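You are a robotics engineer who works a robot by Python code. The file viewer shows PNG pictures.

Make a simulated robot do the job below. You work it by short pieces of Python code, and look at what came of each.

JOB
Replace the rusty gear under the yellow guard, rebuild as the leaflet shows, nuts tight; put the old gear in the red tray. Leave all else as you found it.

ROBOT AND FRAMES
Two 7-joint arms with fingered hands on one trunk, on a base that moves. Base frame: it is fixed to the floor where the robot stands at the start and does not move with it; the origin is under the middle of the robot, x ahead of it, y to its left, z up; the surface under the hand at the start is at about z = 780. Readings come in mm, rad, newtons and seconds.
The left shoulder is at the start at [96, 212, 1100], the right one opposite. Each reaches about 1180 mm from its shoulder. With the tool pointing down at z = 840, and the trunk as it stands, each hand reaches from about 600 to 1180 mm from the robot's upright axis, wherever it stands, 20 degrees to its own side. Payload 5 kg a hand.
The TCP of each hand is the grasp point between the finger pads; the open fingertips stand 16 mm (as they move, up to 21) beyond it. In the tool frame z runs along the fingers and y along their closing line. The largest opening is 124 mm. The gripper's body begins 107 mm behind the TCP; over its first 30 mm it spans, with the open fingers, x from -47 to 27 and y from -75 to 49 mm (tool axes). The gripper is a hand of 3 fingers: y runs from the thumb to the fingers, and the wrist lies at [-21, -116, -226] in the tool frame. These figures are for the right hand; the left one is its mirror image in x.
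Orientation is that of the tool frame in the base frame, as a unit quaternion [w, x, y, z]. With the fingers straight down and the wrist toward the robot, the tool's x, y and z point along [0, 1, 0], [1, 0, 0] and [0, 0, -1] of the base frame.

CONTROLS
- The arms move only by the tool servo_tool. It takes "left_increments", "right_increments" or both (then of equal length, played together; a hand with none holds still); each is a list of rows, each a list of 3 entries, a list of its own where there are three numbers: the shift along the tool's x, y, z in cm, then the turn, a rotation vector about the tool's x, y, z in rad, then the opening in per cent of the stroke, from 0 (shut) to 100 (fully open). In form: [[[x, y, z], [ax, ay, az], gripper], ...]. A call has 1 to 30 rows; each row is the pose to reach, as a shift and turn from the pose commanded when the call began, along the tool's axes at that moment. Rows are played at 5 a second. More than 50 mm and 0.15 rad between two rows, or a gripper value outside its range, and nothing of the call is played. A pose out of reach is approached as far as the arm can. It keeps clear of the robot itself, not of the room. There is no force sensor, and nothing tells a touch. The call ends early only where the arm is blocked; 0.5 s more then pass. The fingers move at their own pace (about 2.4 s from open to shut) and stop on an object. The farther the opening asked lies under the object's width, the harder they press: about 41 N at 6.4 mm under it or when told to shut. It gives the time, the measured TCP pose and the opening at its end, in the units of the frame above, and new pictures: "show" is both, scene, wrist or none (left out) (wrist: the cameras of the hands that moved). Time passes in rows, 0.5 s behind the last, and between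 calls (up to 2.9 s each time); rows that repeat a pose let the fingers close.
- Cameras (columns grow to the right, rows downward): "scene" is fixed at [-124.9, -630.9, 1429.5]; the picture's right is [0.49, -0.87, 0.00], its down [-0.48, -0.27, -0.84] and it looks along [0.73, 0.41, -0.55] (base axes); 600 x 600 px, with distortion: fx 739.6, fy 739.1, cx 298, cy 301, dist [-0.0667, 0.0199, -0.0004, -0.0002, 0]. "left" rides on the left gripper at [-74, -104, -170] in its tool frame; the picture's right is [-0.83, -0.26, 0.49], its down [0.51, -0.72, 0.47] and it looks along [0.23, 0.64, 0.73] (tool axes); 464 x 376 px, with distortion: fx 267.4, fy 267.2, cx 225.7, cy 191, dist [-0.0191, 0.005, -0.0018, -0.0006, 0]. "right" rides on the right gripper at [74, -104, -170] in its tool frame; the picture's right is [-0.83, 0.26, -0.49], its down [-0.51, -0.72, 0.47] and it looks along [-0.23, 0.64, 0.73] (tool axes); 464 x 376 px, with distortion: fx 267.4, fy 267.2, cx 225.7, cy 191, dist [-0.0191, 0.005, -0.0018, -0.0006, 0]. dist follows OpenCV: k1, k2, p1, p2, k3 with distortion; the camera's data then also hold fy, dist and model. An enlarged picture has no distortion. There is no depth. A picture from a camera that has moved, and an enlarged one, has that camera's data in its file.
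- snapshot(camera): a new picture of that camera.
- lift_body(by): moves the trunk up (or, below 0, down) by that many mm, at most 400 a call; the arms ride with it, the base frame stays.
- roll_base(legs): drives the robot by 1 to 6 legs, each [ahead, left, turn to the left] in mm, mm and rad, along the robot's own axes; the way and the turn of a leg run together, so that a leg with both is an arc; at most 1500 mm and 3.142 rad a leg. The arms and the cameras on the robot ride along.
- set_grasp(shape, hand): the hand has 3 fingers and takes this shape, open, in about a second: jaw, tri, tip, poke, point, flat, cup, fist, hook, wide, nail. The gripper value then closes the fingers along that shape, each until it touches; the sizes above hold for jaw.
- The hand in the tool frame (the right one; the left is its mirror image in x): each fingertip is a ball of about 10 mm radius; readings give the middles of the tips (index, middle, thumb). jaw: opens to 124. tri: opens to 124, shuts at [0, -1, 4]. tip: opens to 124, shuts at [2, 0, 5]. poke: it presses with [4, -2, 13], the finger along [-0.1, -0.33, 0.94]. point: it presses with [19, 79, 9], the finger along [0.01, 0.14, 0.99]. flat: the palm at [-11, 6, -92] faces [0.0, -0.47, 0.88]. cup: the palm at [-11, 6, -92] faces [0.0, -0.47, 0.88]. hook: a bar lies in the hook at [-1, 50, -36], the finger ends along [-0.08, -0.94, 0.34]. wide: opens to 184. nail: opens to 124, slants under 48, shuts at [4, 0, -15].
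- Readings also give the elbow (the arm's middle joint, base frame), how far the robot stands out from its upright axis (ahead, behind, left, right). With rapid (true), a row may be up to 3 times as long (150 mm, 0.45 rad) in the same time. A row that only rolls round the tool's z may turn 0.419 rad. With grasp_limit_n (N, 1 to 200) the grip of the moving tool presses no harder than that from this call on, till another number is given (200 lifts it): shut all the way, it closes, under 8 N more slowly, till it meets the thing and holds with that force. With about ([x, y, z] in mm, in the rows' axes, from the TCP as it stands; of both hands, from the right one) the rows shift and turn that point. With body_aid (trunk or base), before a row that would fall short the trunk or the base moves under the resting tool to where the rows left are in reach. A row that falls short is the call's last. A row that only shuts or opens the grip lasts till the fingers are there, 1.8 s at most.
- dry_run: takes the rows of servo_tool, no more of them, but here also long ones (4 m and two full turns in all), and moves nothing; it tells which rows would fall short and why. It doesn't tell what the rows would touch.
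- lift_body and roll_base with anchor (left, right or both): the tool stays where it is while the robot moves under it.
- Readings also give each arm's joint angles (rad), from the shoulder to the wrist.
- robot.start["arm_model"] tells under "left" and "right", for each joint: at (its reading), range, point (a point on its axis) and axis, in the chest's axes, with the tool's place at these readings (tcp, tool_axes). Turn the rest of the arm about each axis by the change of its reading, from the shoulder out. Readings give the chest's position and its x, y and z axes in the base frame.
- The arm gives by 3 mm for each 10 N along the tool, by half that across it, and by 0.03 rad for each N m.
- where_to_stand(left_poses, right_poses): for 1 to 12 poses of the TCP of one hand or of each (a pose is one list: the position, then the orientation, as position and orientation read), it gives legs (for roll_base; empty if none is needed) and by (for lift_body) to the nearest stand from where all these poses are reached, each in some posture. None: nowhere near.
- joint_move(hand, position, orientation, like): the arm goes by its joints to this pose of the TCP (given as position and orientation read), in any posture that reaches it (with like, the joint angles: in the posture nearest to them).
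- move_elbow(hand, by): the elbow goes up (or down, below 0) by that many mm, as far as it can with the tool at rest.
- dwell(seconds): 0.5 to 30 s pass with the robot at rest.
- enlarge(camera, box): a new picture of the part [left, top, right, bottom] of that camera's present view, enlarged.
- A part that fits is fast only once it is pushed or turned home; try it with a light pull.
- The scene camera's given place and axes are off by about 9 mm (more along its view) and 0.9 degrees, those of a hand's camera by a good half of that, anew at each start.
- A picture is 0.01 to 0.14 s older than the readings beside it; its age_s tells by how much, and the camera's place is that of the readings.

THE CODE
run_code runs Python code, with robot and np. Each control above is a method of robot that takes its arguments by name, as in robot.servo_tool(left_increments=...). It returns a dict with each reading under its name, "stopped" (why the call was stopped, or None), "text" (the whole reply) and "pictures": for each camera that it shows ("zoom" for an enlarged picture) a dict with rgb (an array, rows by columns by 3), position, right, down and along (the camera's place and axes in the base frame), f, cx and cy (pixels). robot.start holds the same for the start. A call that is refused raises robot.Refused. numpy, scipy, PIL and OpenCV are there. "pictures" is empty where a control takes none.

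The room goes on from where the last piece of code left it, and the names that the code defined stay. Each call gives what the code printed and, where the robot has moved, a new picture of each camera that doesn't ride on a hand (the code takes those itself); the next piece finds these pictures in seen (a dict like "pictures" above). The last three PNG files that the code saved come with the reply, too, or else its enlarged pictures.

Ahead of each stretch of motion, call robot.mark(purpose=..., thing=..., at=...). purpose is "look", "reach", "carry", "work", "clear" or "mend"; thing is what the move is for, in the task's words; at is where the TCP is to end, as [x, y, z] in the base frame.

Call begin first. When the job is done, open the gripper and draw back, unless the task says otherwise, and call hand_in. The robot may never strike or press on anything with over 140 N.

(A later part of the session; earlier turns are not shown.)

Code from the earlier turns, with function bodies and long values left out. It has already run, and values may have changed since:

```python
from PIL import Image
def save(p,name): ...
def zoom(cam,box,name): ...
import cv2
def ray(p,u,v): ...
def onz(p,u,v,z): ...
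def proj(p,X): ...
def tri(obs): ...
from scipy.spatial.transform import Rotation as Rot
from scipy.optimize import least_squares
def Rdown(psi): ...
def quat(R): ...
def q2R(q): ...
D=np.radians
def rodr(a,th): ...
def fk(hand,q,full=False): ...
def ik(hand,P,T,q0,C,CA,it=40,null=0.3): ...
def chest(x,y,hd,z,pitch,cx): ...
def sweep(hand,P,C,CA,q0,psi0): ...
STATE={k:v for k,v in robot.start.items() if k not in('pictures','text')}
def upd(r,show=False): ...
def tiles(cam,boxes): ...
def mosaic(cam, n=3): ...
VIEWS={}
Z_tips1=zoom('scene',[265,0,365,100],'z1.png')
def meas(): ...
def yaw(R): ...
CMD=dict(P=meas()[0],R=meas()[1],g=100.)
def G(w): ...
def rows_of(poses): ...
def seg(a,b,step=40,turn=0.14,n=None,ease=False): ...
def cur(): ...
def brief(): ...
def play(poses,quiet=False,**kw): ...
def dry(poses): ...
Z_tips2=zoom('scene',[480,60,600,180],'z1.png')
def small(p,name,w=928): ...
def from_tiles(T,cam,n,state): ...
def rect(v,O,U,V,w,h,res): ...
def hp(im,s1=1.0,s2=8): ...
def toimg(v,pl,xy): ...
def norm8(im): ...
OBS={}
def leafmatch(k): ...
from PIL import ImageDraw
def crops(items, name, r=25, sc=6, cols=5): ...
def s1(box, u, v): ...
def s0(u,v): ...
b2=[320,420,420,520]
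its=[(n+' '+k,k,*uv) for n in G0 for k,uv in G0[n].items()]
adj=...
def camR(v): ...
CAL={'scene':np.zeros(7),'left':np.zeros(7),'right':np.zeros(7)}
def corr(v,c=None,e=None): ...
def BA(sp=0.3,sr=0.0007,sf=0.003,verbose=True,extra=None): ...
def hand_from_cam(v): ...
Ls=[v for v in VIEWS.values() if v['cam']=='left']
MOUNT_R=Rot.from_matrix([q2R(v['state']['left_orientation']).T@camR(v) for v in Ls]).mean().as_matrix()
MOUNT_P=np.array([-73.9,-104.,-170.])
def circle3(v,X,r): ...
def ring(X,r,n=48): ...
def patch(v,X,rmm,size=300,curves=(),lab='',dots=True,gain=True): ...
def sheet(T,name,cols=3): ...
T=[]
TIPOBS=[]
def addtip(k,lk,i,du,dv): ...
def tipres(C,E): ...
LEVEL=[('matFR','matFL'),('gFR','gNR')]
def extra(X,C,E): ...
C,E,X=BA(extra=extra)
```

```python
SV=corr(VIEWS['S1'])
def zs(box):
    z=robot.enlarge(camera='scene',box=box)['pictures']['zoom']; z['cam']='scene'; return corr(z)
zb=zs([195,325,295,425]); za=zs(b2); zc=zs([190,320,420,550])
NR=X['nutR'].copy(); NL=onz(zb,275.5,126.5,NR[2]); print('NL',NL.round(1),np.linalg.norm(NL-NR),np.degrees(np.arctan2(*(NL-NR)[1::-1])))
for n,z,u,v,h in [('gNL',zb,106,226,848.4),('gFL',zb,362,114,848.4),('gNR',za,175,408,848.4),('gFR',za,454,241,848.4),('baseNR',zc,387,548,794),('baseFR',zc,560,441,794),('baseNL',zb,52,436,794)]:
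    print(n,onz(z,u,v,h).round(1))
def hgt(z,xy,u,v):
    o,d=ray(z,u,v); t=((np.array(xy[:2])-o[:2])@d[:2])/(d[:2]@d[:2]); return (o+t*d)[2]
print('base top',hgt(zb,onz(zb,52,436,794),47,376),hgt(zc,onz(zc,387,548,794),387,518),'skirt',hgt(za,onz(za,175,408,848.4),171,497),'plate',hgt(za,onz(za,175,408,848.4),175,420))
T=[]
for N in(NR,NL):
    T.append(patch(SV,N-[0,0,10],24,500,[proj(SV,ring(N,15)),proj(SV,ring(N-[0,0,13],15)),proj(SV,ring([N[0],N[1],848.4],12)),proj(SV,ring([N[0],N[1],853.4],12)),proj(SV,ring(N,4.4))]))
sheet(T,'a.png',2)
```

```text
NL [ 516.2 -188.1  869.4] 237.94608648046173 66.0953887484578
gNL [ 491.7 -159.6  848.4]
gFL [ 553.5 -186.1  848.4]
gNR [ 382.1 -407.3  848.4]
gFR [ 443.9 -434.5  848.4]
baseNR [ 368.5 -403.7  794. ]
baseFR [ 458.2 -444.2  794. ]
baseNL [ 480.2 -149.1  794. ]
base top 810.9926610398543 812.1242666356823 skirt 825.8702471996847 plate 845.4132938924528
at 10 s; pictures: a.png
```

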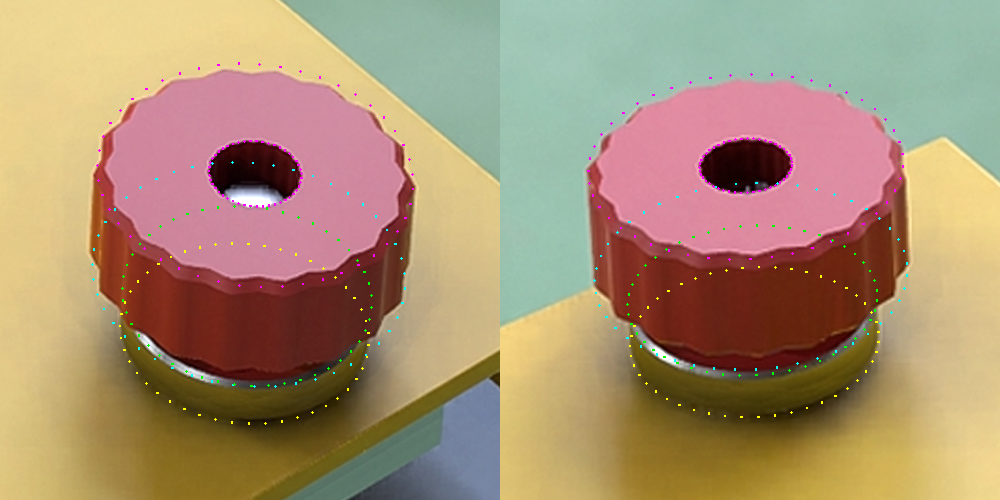

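```python
def at(Xc,psi,z,off=(0,0),g=None):
    R=Rdown(D(psi)); P=np.array([Xc[0],Xc[1],z])-R@np.array([off[0],off[1],0]); return (P,R,CMD['g'] if g is None else g)
def turn(Xc,a,b,z0,z1,off=(0,0),g=None,step=8):
    n=int(np.ceil(abs(b-a)/step)); return [at(Xc,a+(b-a)*t,z0+(z1-z0)*t,off,g) for t in np.arange(1,n+1)/n]
OFFN=(0,1.5)
p=seg(cur(),at(NR,-190,892,OFFN,G(44)))
dry(p+turn(NR,-190,-10,867,867,OFFN))
```

```text
every row is in reach
left fingertips at the last pose, as now bent (base frame): [[457.0, -425.0, 861.0], [462.0, -401.0, 862.0], [374.0, -397.0, 863.0]]
at 10 s; pictures: scene
```

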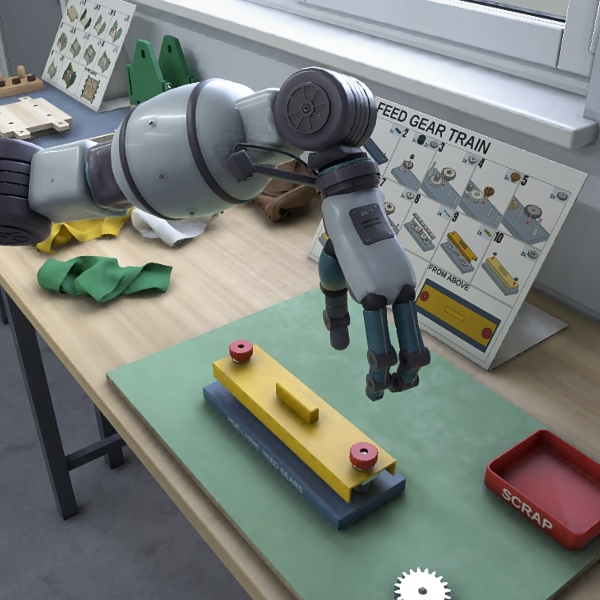

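```python
play(seg(cur(),at(NR,-195,892,OFFN,G(44))))
VIEWS['L5']=mosaic('left',4)
def look(cam,Xc,rmm):
    # sharp view round a world point, corrected
    raw=robot.snapshot(camera=cam)['pictures'][cam]; raw['cam']=cam; v=corr(raw)
    u,w=proj(v,Xc)[0]; L=(np.array(Xc)-v['position'])@v['along']; r=max(rmm*v['f']/L,50 if cam=='scene' else 32)
    W,H=(600,600) if cam=='scene' else (464,376); rx=r*(1 if cam=='scene' else W/H)
    rx=min(rx,W/2); r=min(r,H/2); u=np.clip(u,rx,W-rx); w=np.clip(w,r,H-r)
    z=robot.enlarge(camera=cam,box=[int(u-rx),int(w-r),int(u+rx),int(w+r)])['pictures']['zoom']; z['cam']=cam; z['state']=dict(STATE)
    c=corr(z); c['raw']=z; return c
def tipsW(l=None):
    P,R=hand_from_cam(l['raw']) if l is not None else meas()
    return [P+R@np.array(t) for t in STATE['left_fingertips']]
l=look('left',NR,40); s=look('scene',NR,40)
print(hand_from_cam(l['raw'])[0].round(1))
sheet([patch(v,NR,35,500,[proj(v,ring(NR,15)),proj(v,ring(NR,4.4))]+[circle3(v,t,10) for t in tipsW(l)]) for v in(l,s)],'a.png',2)
```

```text
t 12.7 P [ 419.4 -406.5  892.3] yaw 165.0 meas-cmd [-1.8 -0.5  0.3] [ 0.003 -0.    -0.001] w 44.0 tips [[-12.0, 31.3, 5.5], [12.4, 31.1, 3.1], [-0.2, -31.1, 3.1]] q [1.358, 0.119, -1.309, 1.197, 1.681, -1.761, -1.831] elb [467.2, -20.5, 1137.4]
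[ 420.  -404.9  890. ]
at 13 s; pictures: scene, a.png
```

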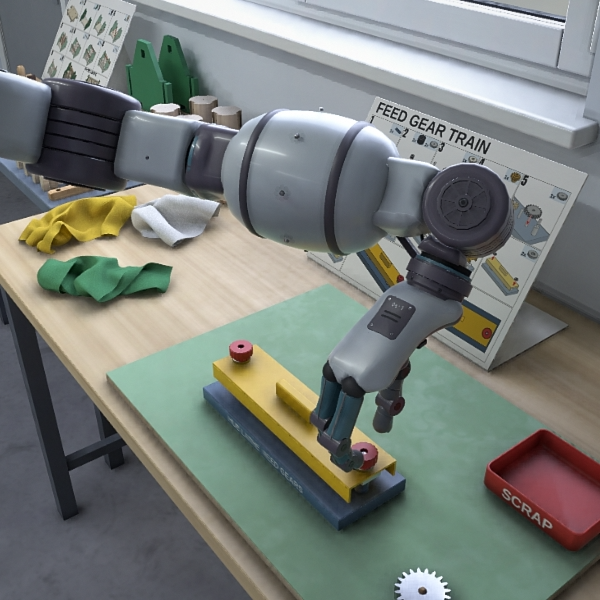

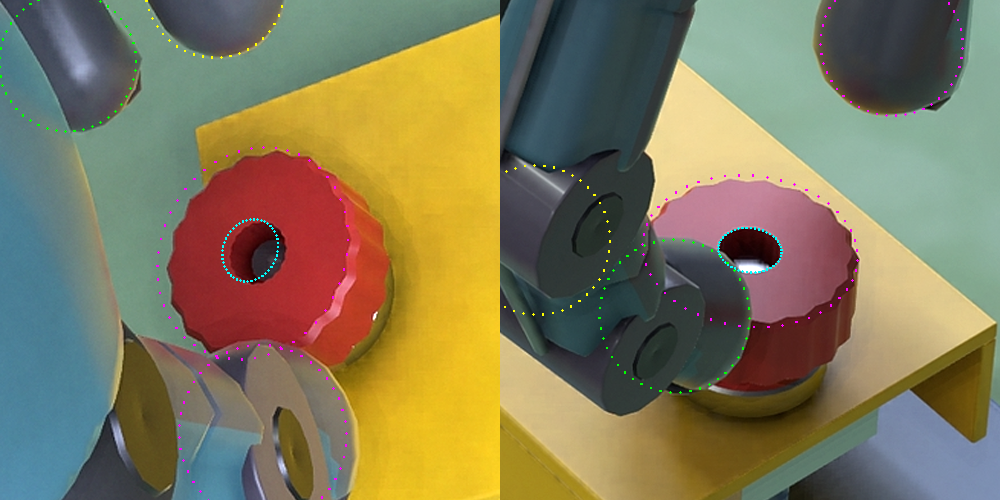

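```python
def pix(v,Xc,rmm,size,px,py):
    u,w=proj(v,Xc)[0]; L=(np.array(Xc)-v['position'])@v['along']; r=rmm*v['f']/L; sc=size/(2*r); return (u-r+px/sc,w-r+py/sc)
VIEWS['L5z']=l['raw']
v5=corr(VIEWS['L5'])
for n,(px,py) in dict(nutR=(257.5,251.5),gNR=(196.5,128.5)).items():
    u,w=pix(l,NR,35,500,px,py); OBS[n]['L5']=tuple(proj(v5,onz(l,u,w,860))[0])
crops([(n,'L5',*(OBS[n]['L5'] if 'L5' in OBS[n] else proj(v5,X[n])[0])) for n in('nutR','gNR','peg','gFR')],'b.png',r=25,sc=5,cols=4)
print(robot.snapshot(camera='left').keys())
play(seg(cur(),at(NR,-195,866.5,OFFN),step=13))
robot.mark(purpose='work',thing='right red nut: unscrew',at=[float(x) for x in CMD['P']])
play([at(NR,-195,866.5,OFFN,G(18))]*2,grasp_limit_n=35)
l=look('left',NR,40); s=look('scene',NR,40)
print(hand_from_cam(l['raw'])[0].round(1))
sheet([patch(v,NR,35,500,[proj(v,ring(NR,15)),proj(v,ring(NR,4.4))]+[circle3(v,t,10) for t in tipsW(l)]) for v in(l,s)],'a.png',2)
```

```text
dict_keys(['stopped', 'text', 'taken', 'pictures'])
t 13.5 P [ 419.6 -405.8  865.6] yaw 165.1 meas-cmd [-1.6  0.2 -0.9] [ 0.003 -0.    -0.002] w 45.1 tips [[-12.0, 31.3, 5.5], [13.1, 31.9, 4.3], [-0.4, -32.7, 2.4]] q [1.333, 0.11, -1.318, 1.166, 1.656, -1.744, -1.861] elb [464.0, -18.2, 1125.2]
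t 15.2 P [ 420.8 -406.5  864.7] yaw 165.1 meas-cmd [-0.4 -0.5 -1.8] [ 0.004  0.001 -0.002] w 20.2 tips [[-12.7, 18.4, 4.7], [12.6, 19.1, 4.3], [-0.6, -21.3, 3.1]] q [1.333, 0.11, -1.318, 1.164, 1.656, -1.744, -1.861] elb [462.5, -19.8, 1120.8]
[ 419.6 -405.3  865.2]
at 15 s; pictures: scene, b.png, a.png
```

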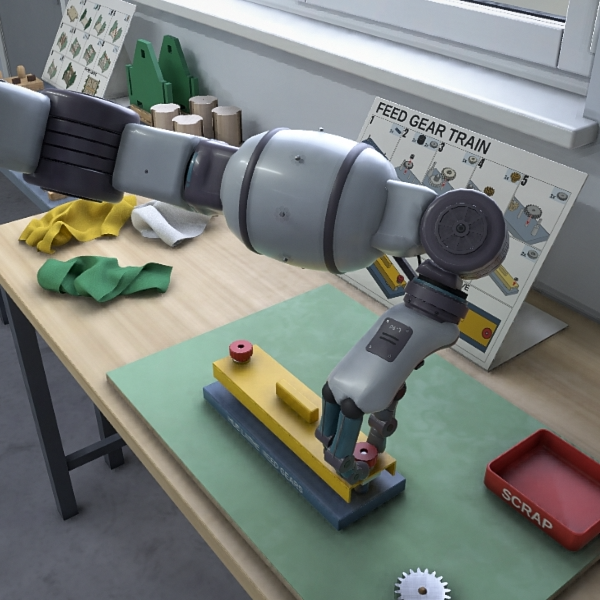

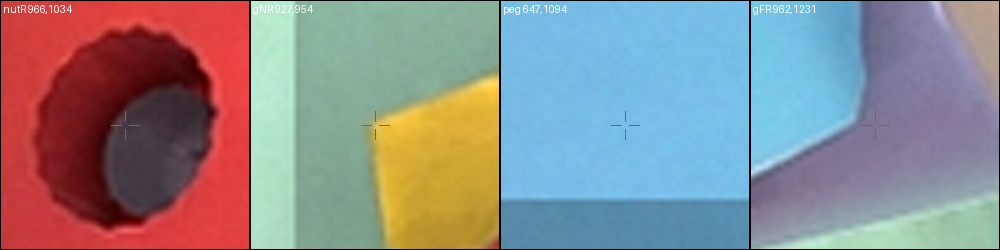

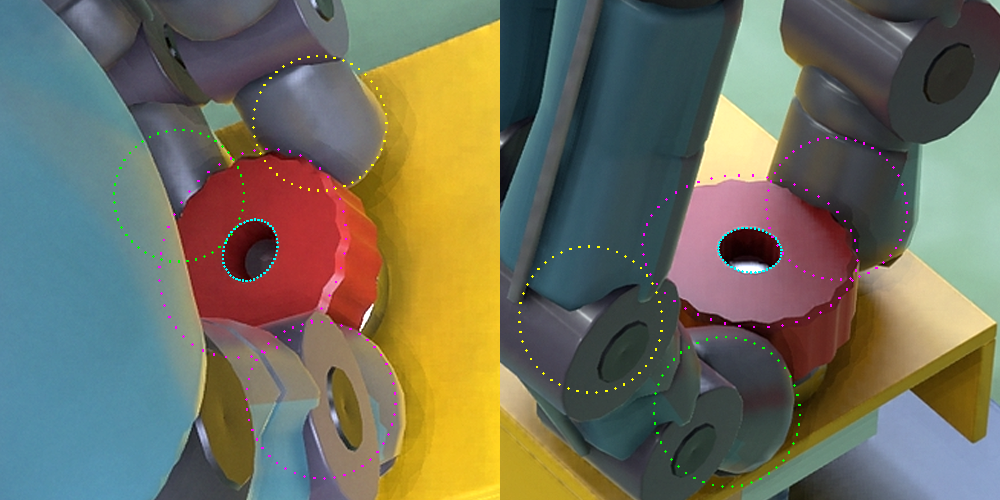

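```python
def topview(v,Xc,rmm,size=400,curves=(),lab=''):
    # picture rectified to the level plane through Xc; up = +x, left = +y
    a,b=np.meshgrid(np.linspace(-rmm,rmm,size),np.linspace(-rmm,rmm,size))
    Xw=np.stack([Xc[0]-b,Xc[1]-a,Xc[2]+0*a],-1); uv=proj(v,Xw.reshape(-1,3)).reshape(size,size,2).astype('float32')
    im=cv2.remap(np.asarray(v['rgb']).astype('uint8'),uv[...,0],uv[...,1],cv2.INTER_CUBIC)
    im=np.clip(im.astype(float)*min(3,240/max(1,np.percentile(im,99))),0,255).astype('uint8')
    I=Image.fromarray(im); d=ImageDraw.Draw(I); k=(size-1)/(2*rmm)
    for i,c in enumerate(curves):
        col=[(255,0,255),(0,255,255),(255,255,0),(0,255,0)][i%4]
        for x in np.atleast_2d(c):
            px,py=(rmm-(x[1]-Xc[1]))*k,(rmm-(x[0]-Xc[0]))*k; d.ellipse([px-.8,py-.8,px+.8,py+.8],fill=col)
    d.text((3,3),lab,fill=(255,255,255)); return np.array(I)
l0,s0_=l,s
play([at(NR,-195,867,OFFN,0)]*2+turn(NR,-195,-145,867,867,OFFN,0,step=7))
l=look('left',NR,40); s=look('scene',NR,40)
sheet([topview(v,NR,30,400,[ring(NR,4.4)]) for v in(l0,l,s0_,s)],'a.png',2)
```

```text
t 17.6 P [ 420.  -405.1  865.9] yaw -145.2 meas-cmd [-1.  -0.3 -1.1] [-0.002  0.005  0.003] w 17.8 tips [[-13.6, 16.7, 5.3], [13.5, 19.0, 4.6], [-0.6, -21.3, 3.1]] q [1.208, 0.307, -1.206, 1.457, 1.531, -1.299, -1.08] elb [473.2, 83.8, 1083.0]
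at 18 s; pictures: scene, a.png
```

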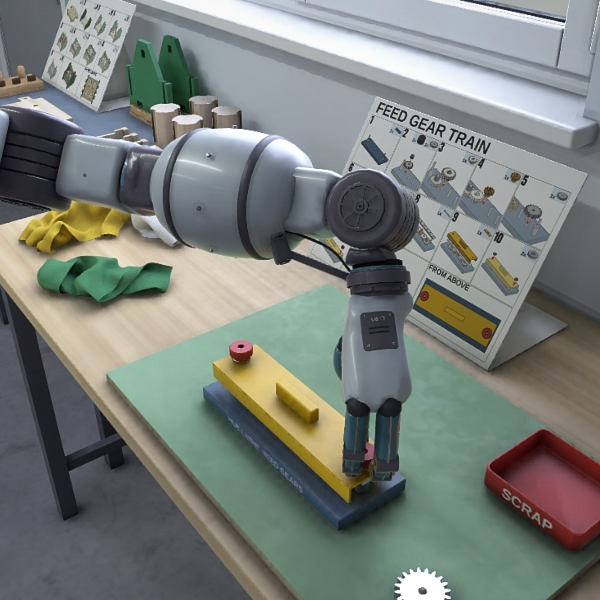

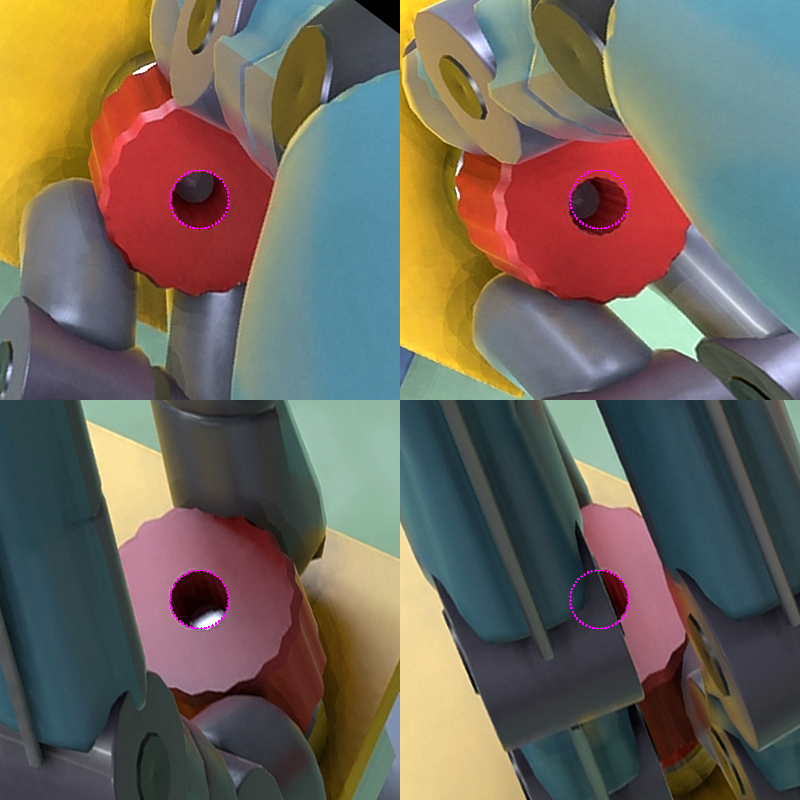

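```python
la=l
play(turn(NR,-145,-15,867,867.5,OFFN,0,step=8.2))
l=look('left',NR,40); s=look('scene',NR,40)
def fitcircle(v,X0,r,sign=None,arc=None,w=0.9,free='xy',it=4,chan=None,fitr=False,n=90):
    # level circle; finds the strongest colour step along each spoke, robust fit
    im=cv2.GaussianBlur(np.asarray(v['rgb']).astype('float32'),(0,0),0.8); Xc=np.array(X0,float)
    t=np.radians(np.arange(0,360,360/n) if arc is None else np.linspace(arc[0],arc[1],n)); dirs=np.stack([np.cos(t),np.sin(t),0*t],1)
    for k in range(it):
        ww=w*(1 if k<2 else .5); rr=np.linspace(r-ww,r+ww,41)
        Xs=Xc+dirs[:,None]*rr[None,:,None]; uv=proj(v,Xs.reshape(-1,3)).reshape(len(t),-1,2).astype('float32')
        pr=cv2.remap(im,uv[...,0],uv[...,1],cv2.INTER_LINEAR); g=np.gradient(pr,axis=1)
        g=np.linalg.norm(g,axis=2) if sign is None else sign*(g@(np.ones(3) if chan is None else np.array(chan)))
        j=g.argmax(1); st=g.max(1); ok=(j>0)&(j<40)&(st>0.3*np.percentile(st,75)); pts=uv[np.arange(len(t)),j][ok]
        def f(x):
            Y=Xc.copy(); 
            for a,b in zip(free,x): Y['xyz'.index(a)]+=b
            d=np.outer((pts[:,0]-v['cx'])/v['f'],v['right'])+np.outer((pts[:,1]-v['cy'])/v['f'],v['down'])+v['along']
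            Q=v['position']+d*((Y[2]-v['position'][2])/d[:,2])[:,None]
            return np.linalg.norm(Q-Y,axis=1)-(r+(x[-1] if fitr else 0))
        so=least_squares(f,np.zeros(len(free)+fitr),loss='cauchy',f_scale=0.1)
        for a,b in zip(free,so.x): Xc['xyz'.index(a)]+=b
        if fitr: r+=so.x[-1]
    return Xc,r,float((np.abs(so.fun)<0.2).sum()/len(t))
print(fitcircle(SV,NR,4.4,1,fitr=True),fitcircle(SV,NL,4.4,1,fitr=True))
print(fitcircle(s,NR+[0,0,.5],4.4,1,free='z',w=1.5))
sheet([np.asarray(v['rgb'])[:376,40:440].astype('uint8') for v in(l0,la,l)],'b.png',3)
sheet([patch(v,NR,35,500,[proj(v,ring(NR,15)),proj(v,ring(NR,4.4))]) for v in(l,s)],'a.png',2)
```

```text
t 21.4 P [ 418.7 -405.6  866.2] yaw -14.6 meas-cmd [ 0.4 -0.4 -1.3] [-0.002 -0.004 -0.006] w 16.2 tips [[-13.8, 16.9, 4.7], [12.1, 19.0, 5.4], [-1.8, -20.2, 3.8]] q [0.85, 0.14, -1.054, 1.808, -0.035, -1.789, 1.246] elb [341.9, 66.4, 959.4]
(array([ 419.84516321, -405.5212024 ,  869.35402334]), np.float64(4.347705919607184), 0.7555555555555555) (array([ 516.1876444 , -188.05585994,  869.35402334]), np.float64(4.313578592748338), 0.9444444444444444)
(array([ 419.7955684 , -405.63164265,  870.06016822]), 4.4, 0.8)
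at 21 s; pictures: scene, b.png, a.png
```

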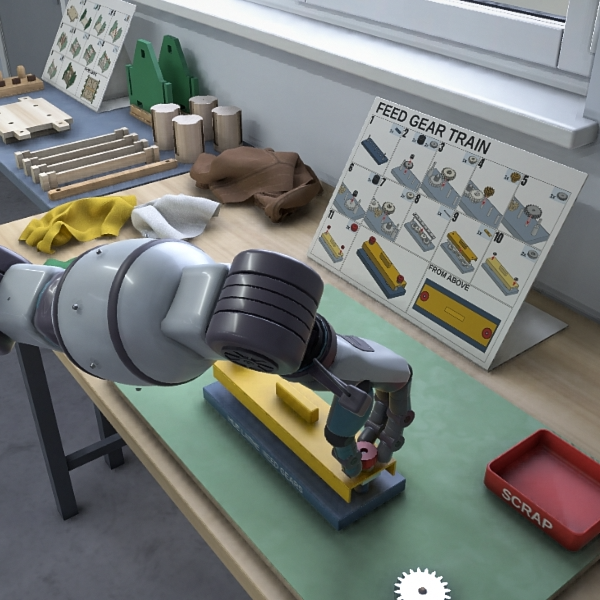

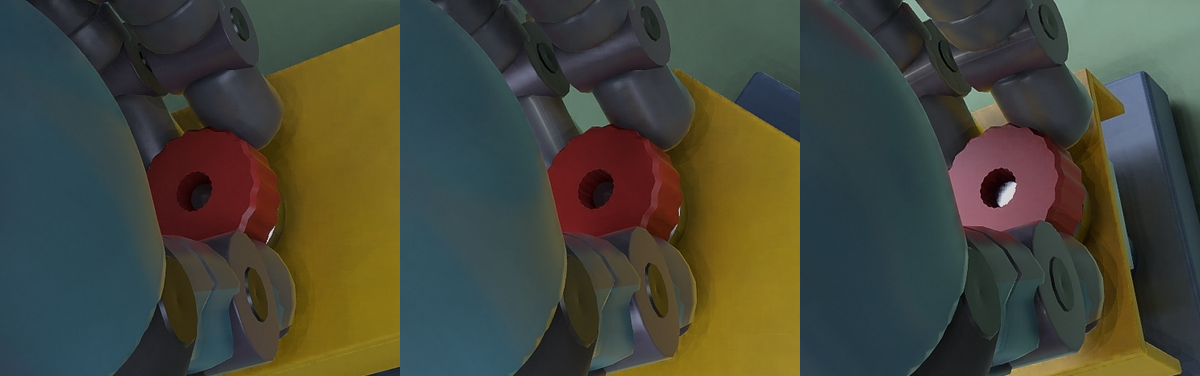

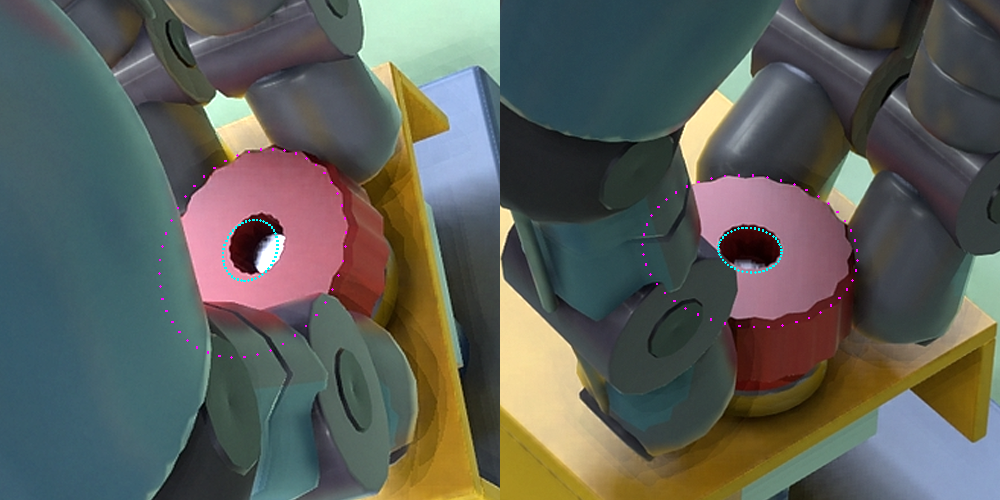

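```python
NR[:2]=[419.85,-405.55]; NL[:2]=[516.2,-188.05]; ZT=869.35
OFFN=(-0.3,1.0)
def roll(a,b,g,step=16):
    n=int(np.ceil(abs(b-a)/step)); P=CMD['P'].copy()
    return [(P,Rdown(D(a+(b-a)*t)),g) for t in np.arange(1,n+1)/n]
dry(turn(NR,-15,-215,867,867,OFFN)+turn(NR,-215,-5,867,867,OFFN))
def nutz(N,z0):
    s=look('scene',[N[0],N[1],z0],30); c,r,q=fitcircle(s,[N[0],N[1],z0],4.35,1,free='z',w=1.3); return c[2],q,s
def stroke(N,ztop,a,b,bias=0.0,open_=43,lim=35):
    # let go, roll back to a, grip, turn to b; z follows the 1.25 mm thread
    psi=yaw(CMD['R']); psi=psi-360 if psi>90 else psi
    g=G(open_); P=CMD['P'].copy()
    r=play([(P,CMD['R'],g)]+roll(psi,a,g),quiet=True,grasp_limit_n=lim)
    if r['stopped']: return r
    z=ztop-2.0; dz=(b-a)/360*1.25
    p=[at(N,a,z,OFFN,g),at(N,a,z,OFFN,0)]+turn(N,a,b,z,z+dz+bias,OFFN,0,step=8.4)
    return play(p,quiet=True)
ztop=ZT+0.65
for i in range(2):
    r=stroke(NR,ztop,-210,-10); brief()
    if r['stopped']: break
    z,q,s=nutz(NR,ztop+0.7); print('rise',round(z-ZT,2),q); ztop=z
l=look('left',NR,40)
sheet([patch(v,[NR[0],NR[1],ztop],35,450,[proj(v,ring([NR[0],NR[1],ztop],4.35))]) for v in(l,s)],'a.png',2)
```

```text
left hand would fall short: row 12, 13, 14 (row 12: joint 6, 7 at its end (1 is at the shoulder); short by 2.0 mm and 1.536 rad; another posture of the arm reaches the last pose; with body_aid the robot looks for a place from which the rows are in reach)
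left fingertips at the last pose, as now bent (base frame): [[434.0, -420.0, 861.0], [438.0, -395.0, 861.0], [398.0, -405.0, 863.0]]
t 32.2 P [ 417.8 -406.7  868.9] yaw -10.0 meas-cmd [-1.1 -1.6  0.2] [-0.002 -0.001 -0.   ] w 19.8 tips [[-13.9, 19.6, 4.9], [12.6, 19.0, 3.8], [-2.2, -19.6, 2.2]] q [0.948, 0.168, -1.157, 1.794, 0.054, -1.841, 1.421] elb [377.8, 58.2, 983.6]
rise 1.31 0.7444444444444445
t 43.3 P [ 418.7 -405.3  869.6] yaw -10.0 meas-cmd [-0.2 -0.2  0.2] [ 0.004 -0.007 -0.   ] w 19.0 tips [[-12.6, 16.8, 3.8], [11.9, 18.4, 4.9], [-1.1, -20.8, 2.7]] q [0.986, 0.187, -1.197, 1.796, 0.103, -1.833, 1.466] elb [391.4, 63.3, 996.9]
rise 2.07 0.7666666666666667
at 43 s; pictures: scene, a.png
```

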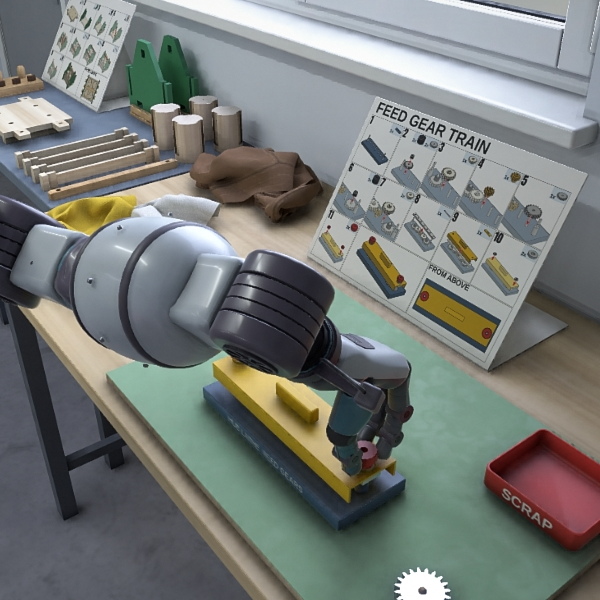

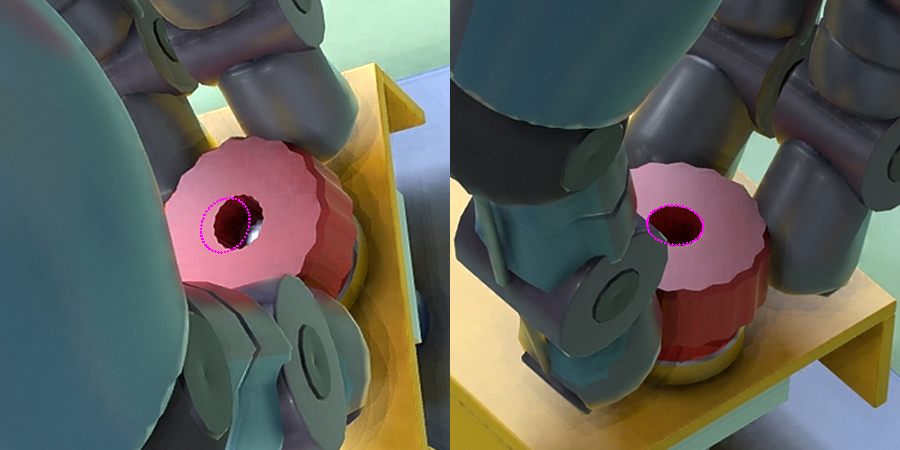

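```python
HE=[]  # (raw left view, known world point, u, v)
def note_hole(N,zt):
    Xc=np.array([N[0],N[1],zt]); l=look('left',Xc,40); best=None
    for dx in(-1.5,0,1.5):
        for dy in(-1.5,0,1.5):
            c,r,q=fitcircle(l,Xc+[dx,dy,0],4.35,1,w=1.3,chan=[1,0,0])
            if best is None or q>best[1]: best=(c,q)
    if best[1]>0.55: HE.append((l['raw'],Xc,*proj(l,best[0])[0]))
    return (best[0]-Xc).round(1)[:2],round(best[1],2),l
def stroke(N,ztop,a,b,bias=0.0,open_=43,lim=35):
    psi=yaw(CMD['R']); psi=psi-360 if psi>90 else psi
    g=G(open_); P=CMD['P'].copy(); P[2]=ztop-2.0
    r=play([(CMD['P'].copy(),CMD['R'],g)]+roll(psi,a,g),quiet=True,grasp_limit_n=lim)
    if r['stopped']: return r
    e=note_hole(N,ztop); print(' start',e[:2],end=' ')
    z=ztop-2.0; dz=(b-a)/360*1.25
    p=[at(N,a,z,OFFN,g),at(N,a,z,OFFN,0)]+turn(N,a,b,z,z+dz+bias,OFFN,0,step=8.4)
    return play(p,quiet=True)
print(note_hole(NR,ztop)[:2])
for i in range(5):
    r=stroke(NR,ztop,-210,-10,bias=1.5)
    if r['stopped']: break
    z,q,s=nutz(NR,ztop+0.9); print('t',STATE['clock'],'rise',round(z-ZT,2),round(q,2),note_hole(NR,z)[:2],STATE['left_position'],STATE['left_gripper_width']); d=z-ztop; ztop=z
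    if abs(d-0.7)>0.3 or q<0.5: break
l=look('left',NR,40)
sheet([patch(v,[NR[0],NR[1],ztop],35,450,[proj(v,ring([NR[0],NR[1],ztop],4.35))]) for v in(l,s)],'a.png',2)
```

```text
(array([-0.9, -2.1]), 0.88)
 start (array([ 1.1, -1.4]), 0.99) t 53.7 rise 2.74 0.67 (array([-1.1, -2.3]), 0.98) [419.3, -405.6, 869.4] 18.2
 start (array([ 0.4, -0.7]), 0.97) t 64.4 rise 3.46 0.58 (array([-1.5, -2.3]), 1.0) [419.8, -405.5, 869.6] 16.9
 start (array([ 2.1, -1.4]), 0.89) t 75.3 rise 4.26 0.48 (array([-1.6, -1.5]), 1.0) [416.9, -405.7, 870.8] 18.2
at 75 s; pictures: scene, a.png
```

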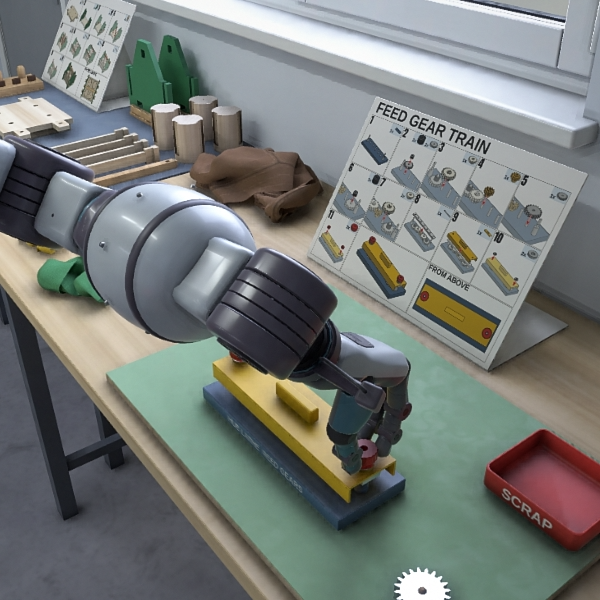

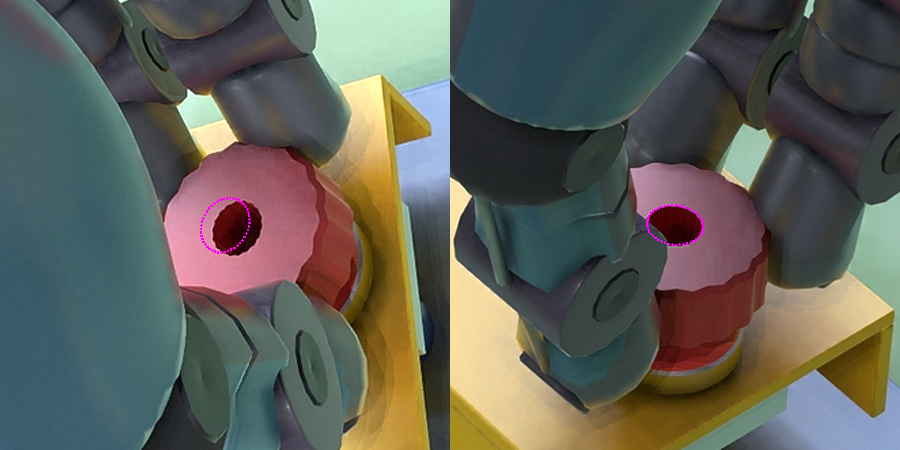

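```python
def unscrew(N,n,a=-210,b=-10,bias=1.5):
    global ztop,s
    for i in range(n):
        r=stroke(N,ztop,a,b,bias=bias)
        if r['stopped']: break
        e=(b-a)/360*1.25
        z,q,s=nutz(N,ztop+e+0.3); print('t',STATE['clock'],'rise',round(z-ZT,2),round(q,2),note_hole(N,z)[:2],STATE['left_position'],STATE['left_gripper_width']); d=z-ztop; ztop=z
        if abs(d-e)>0.3 or q<0.35: break
    l=look('left',N,40)
    sheet([patch(v,[N[0],N[1],ztop],35,450,[proj(v,ring([N[0],N[1],ztop],4.35))]) for v in(l,s)],'a.png',2)
unscrew(NR,4)
```

```text
start (array([ 0.8, -0.5]), 0.89) t 86.5 rise 4.99 0.33 (array([-1.2, -1.4]), 1.0) [418.4, -407.0, 871.5] 18.7
at 86 s; pictures: scene, a.png
```

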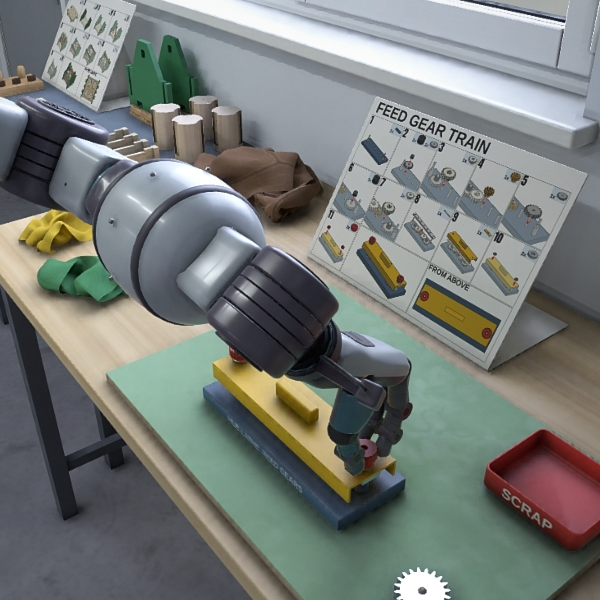

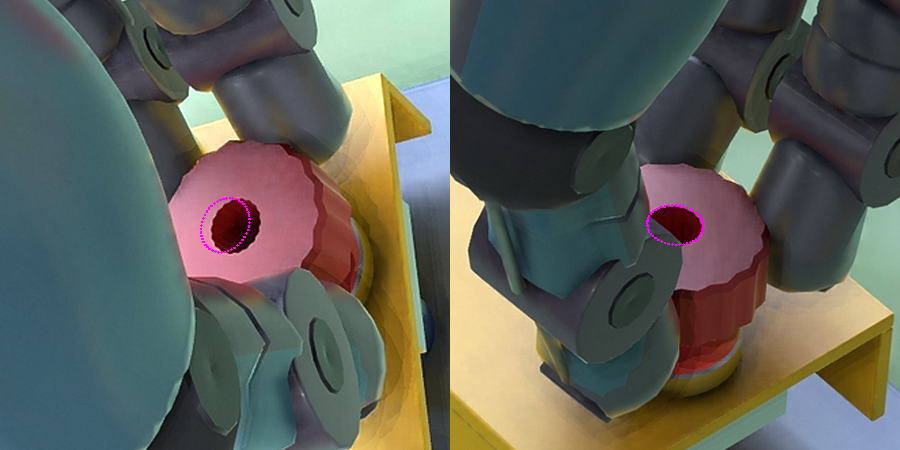

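```python
def nutz(N,z0):
    s=look('scene',[N[0],N[1],z0],30); c,r,q=fitcircle(s,[N[0],N[1],z0],4.35,1,free='z',w=1.3,arc=(-110,70),n=60); return c[2],q,s
brief()
unscrew(NR,4); brief()
```

```text
t 86.5 P [ 418.4 -407.   871.5] yaw -9.8 meas-cmd [-0.5 -1.9 -2.3] [-0.002 -0.007 -0.003] w 18.7 tips [[-11.9, 18.4, 5.4], [13.5, 16.9, 3.2], [-1.9, -21.8, 2.5]] q [1.278, 0.246, -1.511, 1.798, 0.396, -1.765, 1.775] elb [473.0, 48.4, 1098.0]
 start (array([ 2.1, -1.2]), 0.87) t 97.5 rise 7.18 0.13 (array([-0.7, -0.1]), 1.0) [417.4, -406.0, 873.9] 19.1
t 97.5 P [ 417.4 -406.   873.9] yaw -9.6 meas-cmd [-1.5 -0.9 -0.6] [-0.005 -0.007 -0.008] w 19.1 tips [[-11.7, 17.8, 5.0], [13.0, 18.0, 3.9], [0.1, -20.5, 2.6]] q [1.276, 0.246, -1.508, 1.803, 0.396, -1.772, 1.777] elb [472.6, 49.4, 1098.3]
at 97 s; pictures: scene, a.png
```

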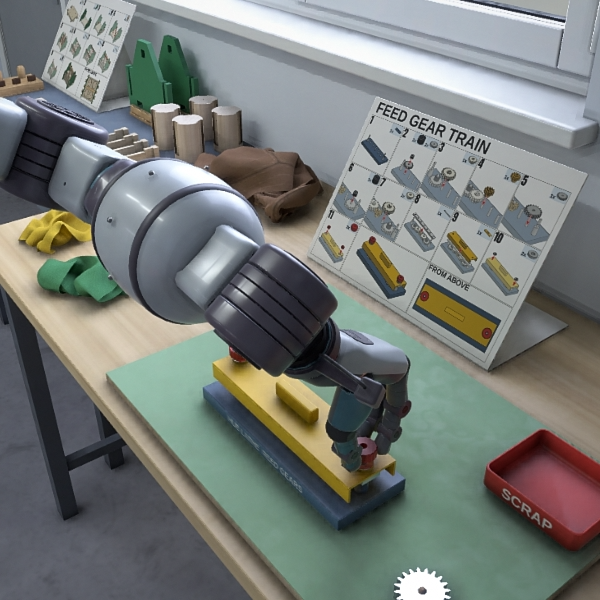

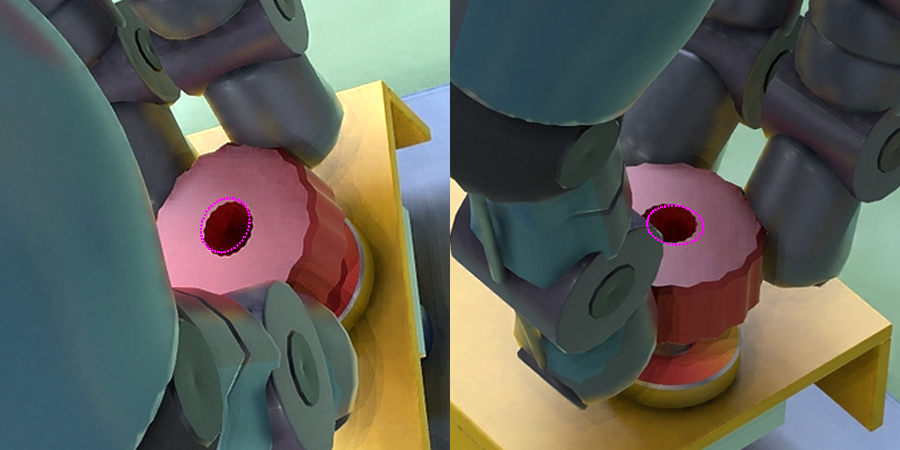

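```python
HE.pop()
CC=(NR+NL)/2; UU=(NL-NR)/np.linalg.norm(NL-NR); VV=np.array([UU[1],-UU[0],0]); PSIV=np.degrees(np.arctan2(VV[1],VV[0])); ZM=793.9
def W(u,v,z=0): return np.array([*(CC+u*UU+v*VV)[:2],z])
def UV(Xw): d=np.array(Xw)[:2]-CC[:2]; return np.array([d@UU[:2],d@VV[:2]])
def psi_now():
    p=yaw(CMD['R']); return p-360 if p>90 else p
def arc(target,psi1,zsafe,g1=None,up=12,down=10,step=32,slow=7,turnstep=8.2,gfrac=(0.15,0.8),tilt=None):
    # straight up, a rounded flight at zsafe or above, straight down; yaw and opening change on the way
    P0=CMD['P'].copy(); psi0=psi_now(); g0=CMD['g']; g1=g0 if g1 is None else g1; P1=np.array(target,float); out=[]
    A=P0+[0,0,up]; B=P1+[0,0,down]
    if up>0: out+=seg(cur(),(A,CMD['R'],g0),step=slow)
    zs_=max(zsafe,A[2],B[2]); ts=np.linspace(0,1,400)
    sm=lambda x:(lambda y:y*y*(3-2*y))(np.clip(x,0,1))
    ta=0.16 if zs_-A[2]>3 else 0.0; tb=0.16 if zs_-B[2]>3 else 0.0
    h=sm((ts-ta)/(1-ta-tb)); e=lambda x:np.sin(np.clip(x,0,1)*np.pi/2)
    z=np.where(ts<.5,A[2]+(zs_-A[2])*e(ts/0.3),B[2]+(zs_-B[2])*e((1-ts)/0.3))
    Pp=np.stack([A[0]+(B[0]-A[0])*h,A[1]+(B[1]-A[1])*h,z],1); ps=psi0+(psi1-psi0)*h
    ds=np.maximum(np.linalg.norm(np.diff(Pp,axis=0),axis=1)/step,np.abs(np.diff(ps))/turnstep)
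    S_=np.r_[0,np.cumsum(ds)]
    for _ in range(1):
        w=np.clip(np.minimum(S_[1:],S_[-1]-S_[:-1])/1.2+0.4,0.4,1); S_=np.r_[0,np.cumsum(ds/w)]
    n=max(1,int(np.ceil(S_[-1])))
    for k in range(1,n+1):
        t=np.interp(k/n*S_[-1],S_,ts); P=np.array([np.interp(t,ts,Pp[:,i]) for i in range(3)])
        out.append((P,Rdown(D(np.interp(t,ts,ps))),g0+(g1-g0)*float(np.clip((t-gfrac[0])/(gfrac[1]-gfrac[0]),0,1))))
    if down>0: out+=seg(out[-1],(P1,Rdown(D(psi1)),g1),step=slow)
    return out
def playall(p,**kw):
    # thin a long path only by splitting into calls
    return play(p,**kw)
PN1=W(-10,120)
tg=at(PN1,-70,810,OFFN)
robot.mark(purpose='carry',thing='right red nut, to the mat',at=[float(x) for x in tg[0]])
p=arc(tg[0],-70,897,up=12,down=10,slow=5); print(len(p))
play(p)
s=look('scene',W(-10,120,810),40); l=look('left',W(-10,120,810),40)
Xn=W(-10,120,ZM+16)
sheet([patch(v,Xn,35,450,[proj(v,ring(Xn,4.35)),proj(v,ring(Xn-[0,0,16],10.5))]) for v in(l,s)],'a.png',2)
z=look('scene',NR,30); Image.fromarray(patch(z,NR-[0,0,12],22,600,[proj(z,ring([NR[0],NR[1],853.4],12)),proj(z,ring([NR[0],NR[1],865],3))])).save('b.png')
```

```text
16
t 101.2 P [ 572.8 -354.1  808.8] yaw -70.1 meas-cmd [-0.8 -0.6 -1.2] [0.003 0.005 0.001] w 20.2 tips [[-13.2, 17.7, 5.5], [13.0, 18.0, 3.9], [-0.3, -21.6, 2.4]] q [1.396, 0.565, -1.625, 1.588, 0.862, -0.717, 0.538] elb [522.7, 185.5, 1166.0]
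at 101 s; pictures: scene, a.png, b.png
```

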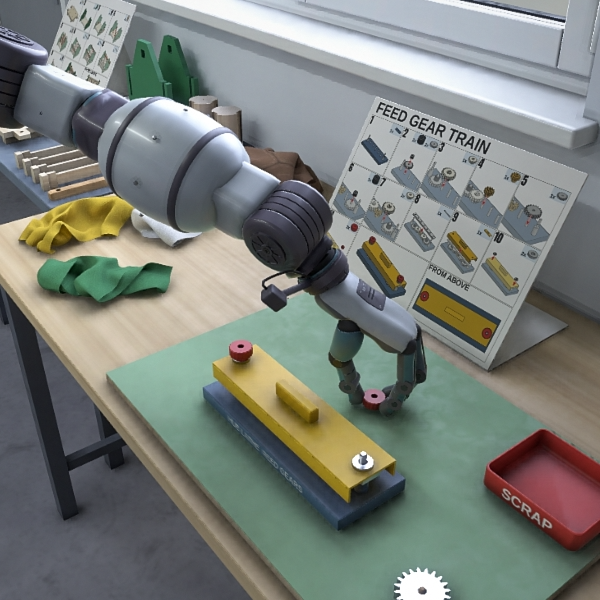

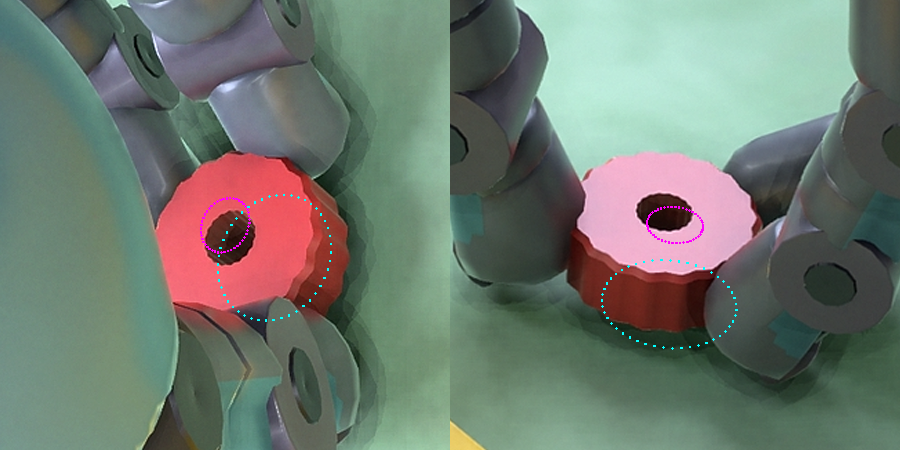

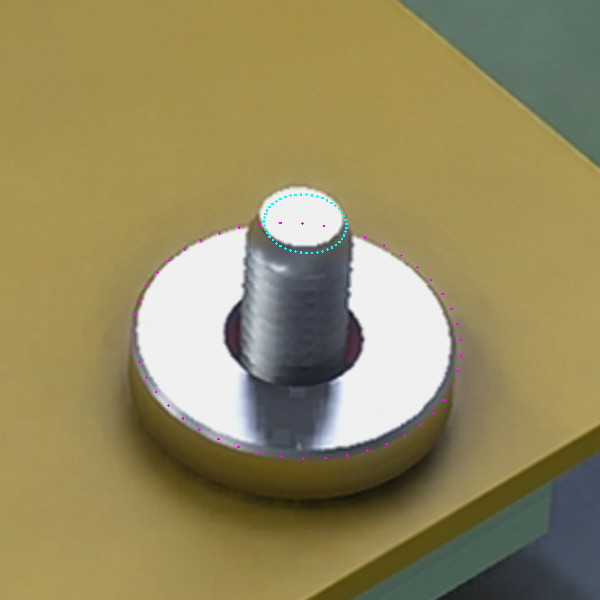

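```python
robot.mark(purpose='clear',thing='right red nut',at=[float(x) for x in CMD['P']+[0,0,20]])
play([(CMD['P'].copy(),CMD['R'],G(43))],quiet=True)
l=look('left',Xn,40); s=look('scene',Xn,40)
def findhole(v,Xc,r=4.35,span=3,**kw):
    best=None
    for dx in np.arange(-span,span+.1,1.5):
        for dy in np.arange(-span,span+.1,1.5):
            c,rr,q=fitcircle(v,np.array(Xc)+[dx,dy,0],r,w=1.3,**{**dict(sign=1,chan=[1,0,0]),**kw})
            if best is None or q>best[1]: best=(c,q)
    return best
a=findhole(l,Xn); b=findhole(s,Xn); print(a,b,Xn, tri([(l,*proj(l,a[0])[0]),(s,*proj(s,b[0])[0])]))
HE.append((l['raw'],('nut1',s['raw'],*proj(s,b[0])[0]),*proj(l,a[0])[0]))
sheet([patch(v,Xn,35,450,[proj(v,ring(c[0],4.35)),proj(v,ring(c[0]-[0,0,16],10.5))]) for v,c in((l,a),(s,b))],'a.png',2)
NUT1=b[0]
tg=at(NL,-210,890,OFFN)
p=arc(tg[0],-210,905,up=14,down=0,slow=14); print(len(p)); dry(p)
dry(p[-1:]+[]) 
```

```text
(array([ 570.9582306 , -350.86440642,  809.9       ]), 1.0) (array([ 572.43787571, -352.42329575,  809.9       ]), 1.0) [ 573.6913242  -354.54623737  809.9       ] (array([ 572.39410449, -351.82912923,  808.92351367]), [0.8555519576777932, 0.8555519576777032])
22
every row is in reach
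left fingertips at the last pose, as now bent (base frame): [[495.0, -162.0, 885.0], [483.0, -183.0, 884.0], [544.0, -205.0, 886.0]]
every row is in reach
left fingertips at the last pose, as now bent (base frame): [[495.0, -162.0, 885.0], [483.0, -183.0, 884.0], [544.0, -205.0, 886.0]]
at 103 s; pictures: scene, a.png
```

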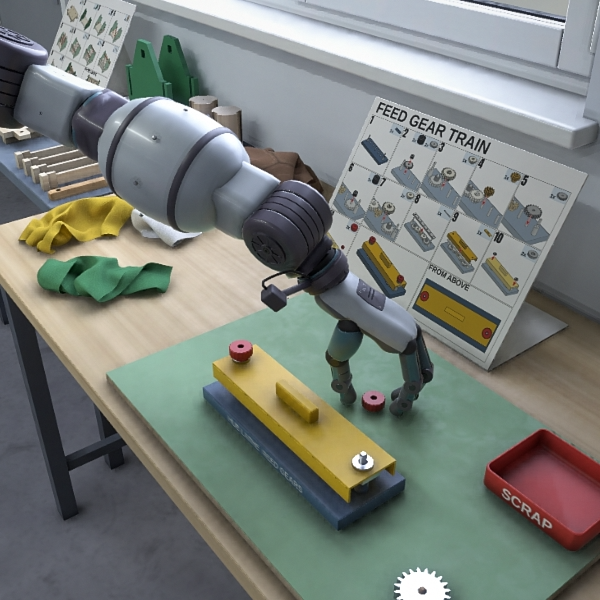

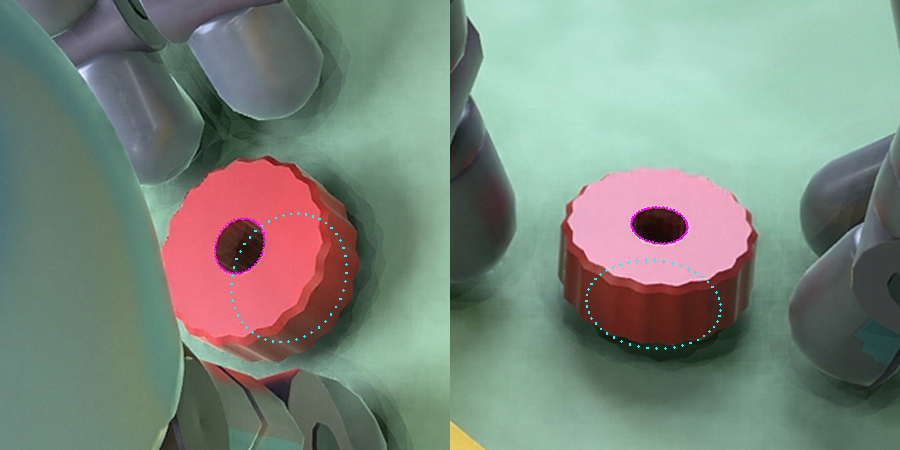

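```python
def dry(poses):
    k=max(1,int(np.ceil(len(poses)/30))); rows=rows_of(poses); prev=np.zeros(3)
    for r_ in rows:
        w=np.array(r_[1]); n=np.linalg.norm(w)
        if n>1e-6:
            c=[w*(1+2*np.pi*j/n) for j in(-1,0,1)]; w=min(c,key=lambda x:np.linalg.norm(x-prev))
        r_[1]=[float(x) for x in w]; prev=w
    print(robot.dry_run(left_increments=rows[::-1][::k][::-1])['text'].split('\n')[0])
tg=at(NL,-220,867.3,OFFN)
p=arc(tg[0],-220,905,up=14,down=22,slow=12); print(len(p))
dry(p+turn(NL,-220,-20,867,867,OFFN))
```

```text
26
every row is in reach
at 103 s; pictures: scene
```

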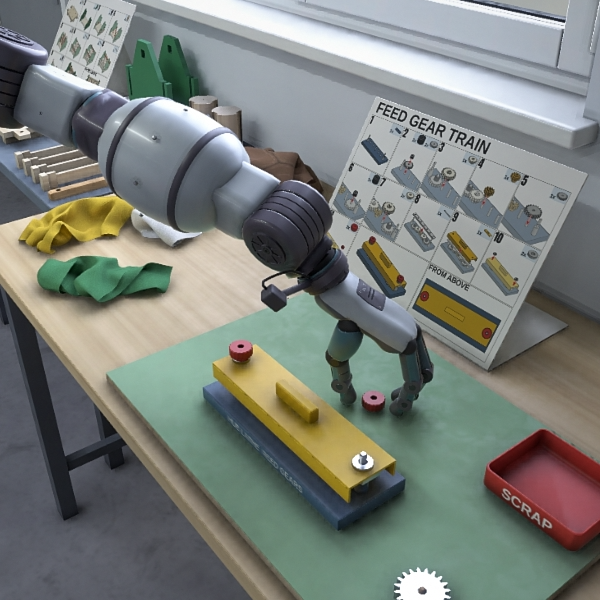

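```python
tg=at(NL,-225,867.3,OFFN)
robot.mark(purpose='reach',thing='left red nut',at=[float(x) for x in tg[0]])
p=arc(tg[0],-225,905,up=14,down=22,slow=12)
play(p)
e=note_hole(NL,ZT); print(e[:2]); l=e[2]; s=look('scene',NL,40)
VIEWS['L6']=mosaic('left',4)
sheet([patch(v,NL,40,450,[proj(v,ring(NL,4.35))]) for v in(l,s)],'a.png',2)
small(VIEWS['L6'],'b.png',700)
```

```text
t 108.6 P [ 514.6 -189.4  867.7] yaw 135.0 meas-cmd [-2.1 -0.4  0.4] [ 0.002  0.001 -0.   ] w 42.2 tips [[-14.2, 31.1, 4.2], [12.6, 31.4, 5.6], [-0.1, -33.1, 3.5]] q [1.55, 0.489, -1.696, 1.501, 1.775, -1.773, -2.386] elb [542.9, 138.0, 1218.1]
(array([ 0.4, -0.9]), 1.0)
at 109 s; pictures: scene, a.png, b.png
```

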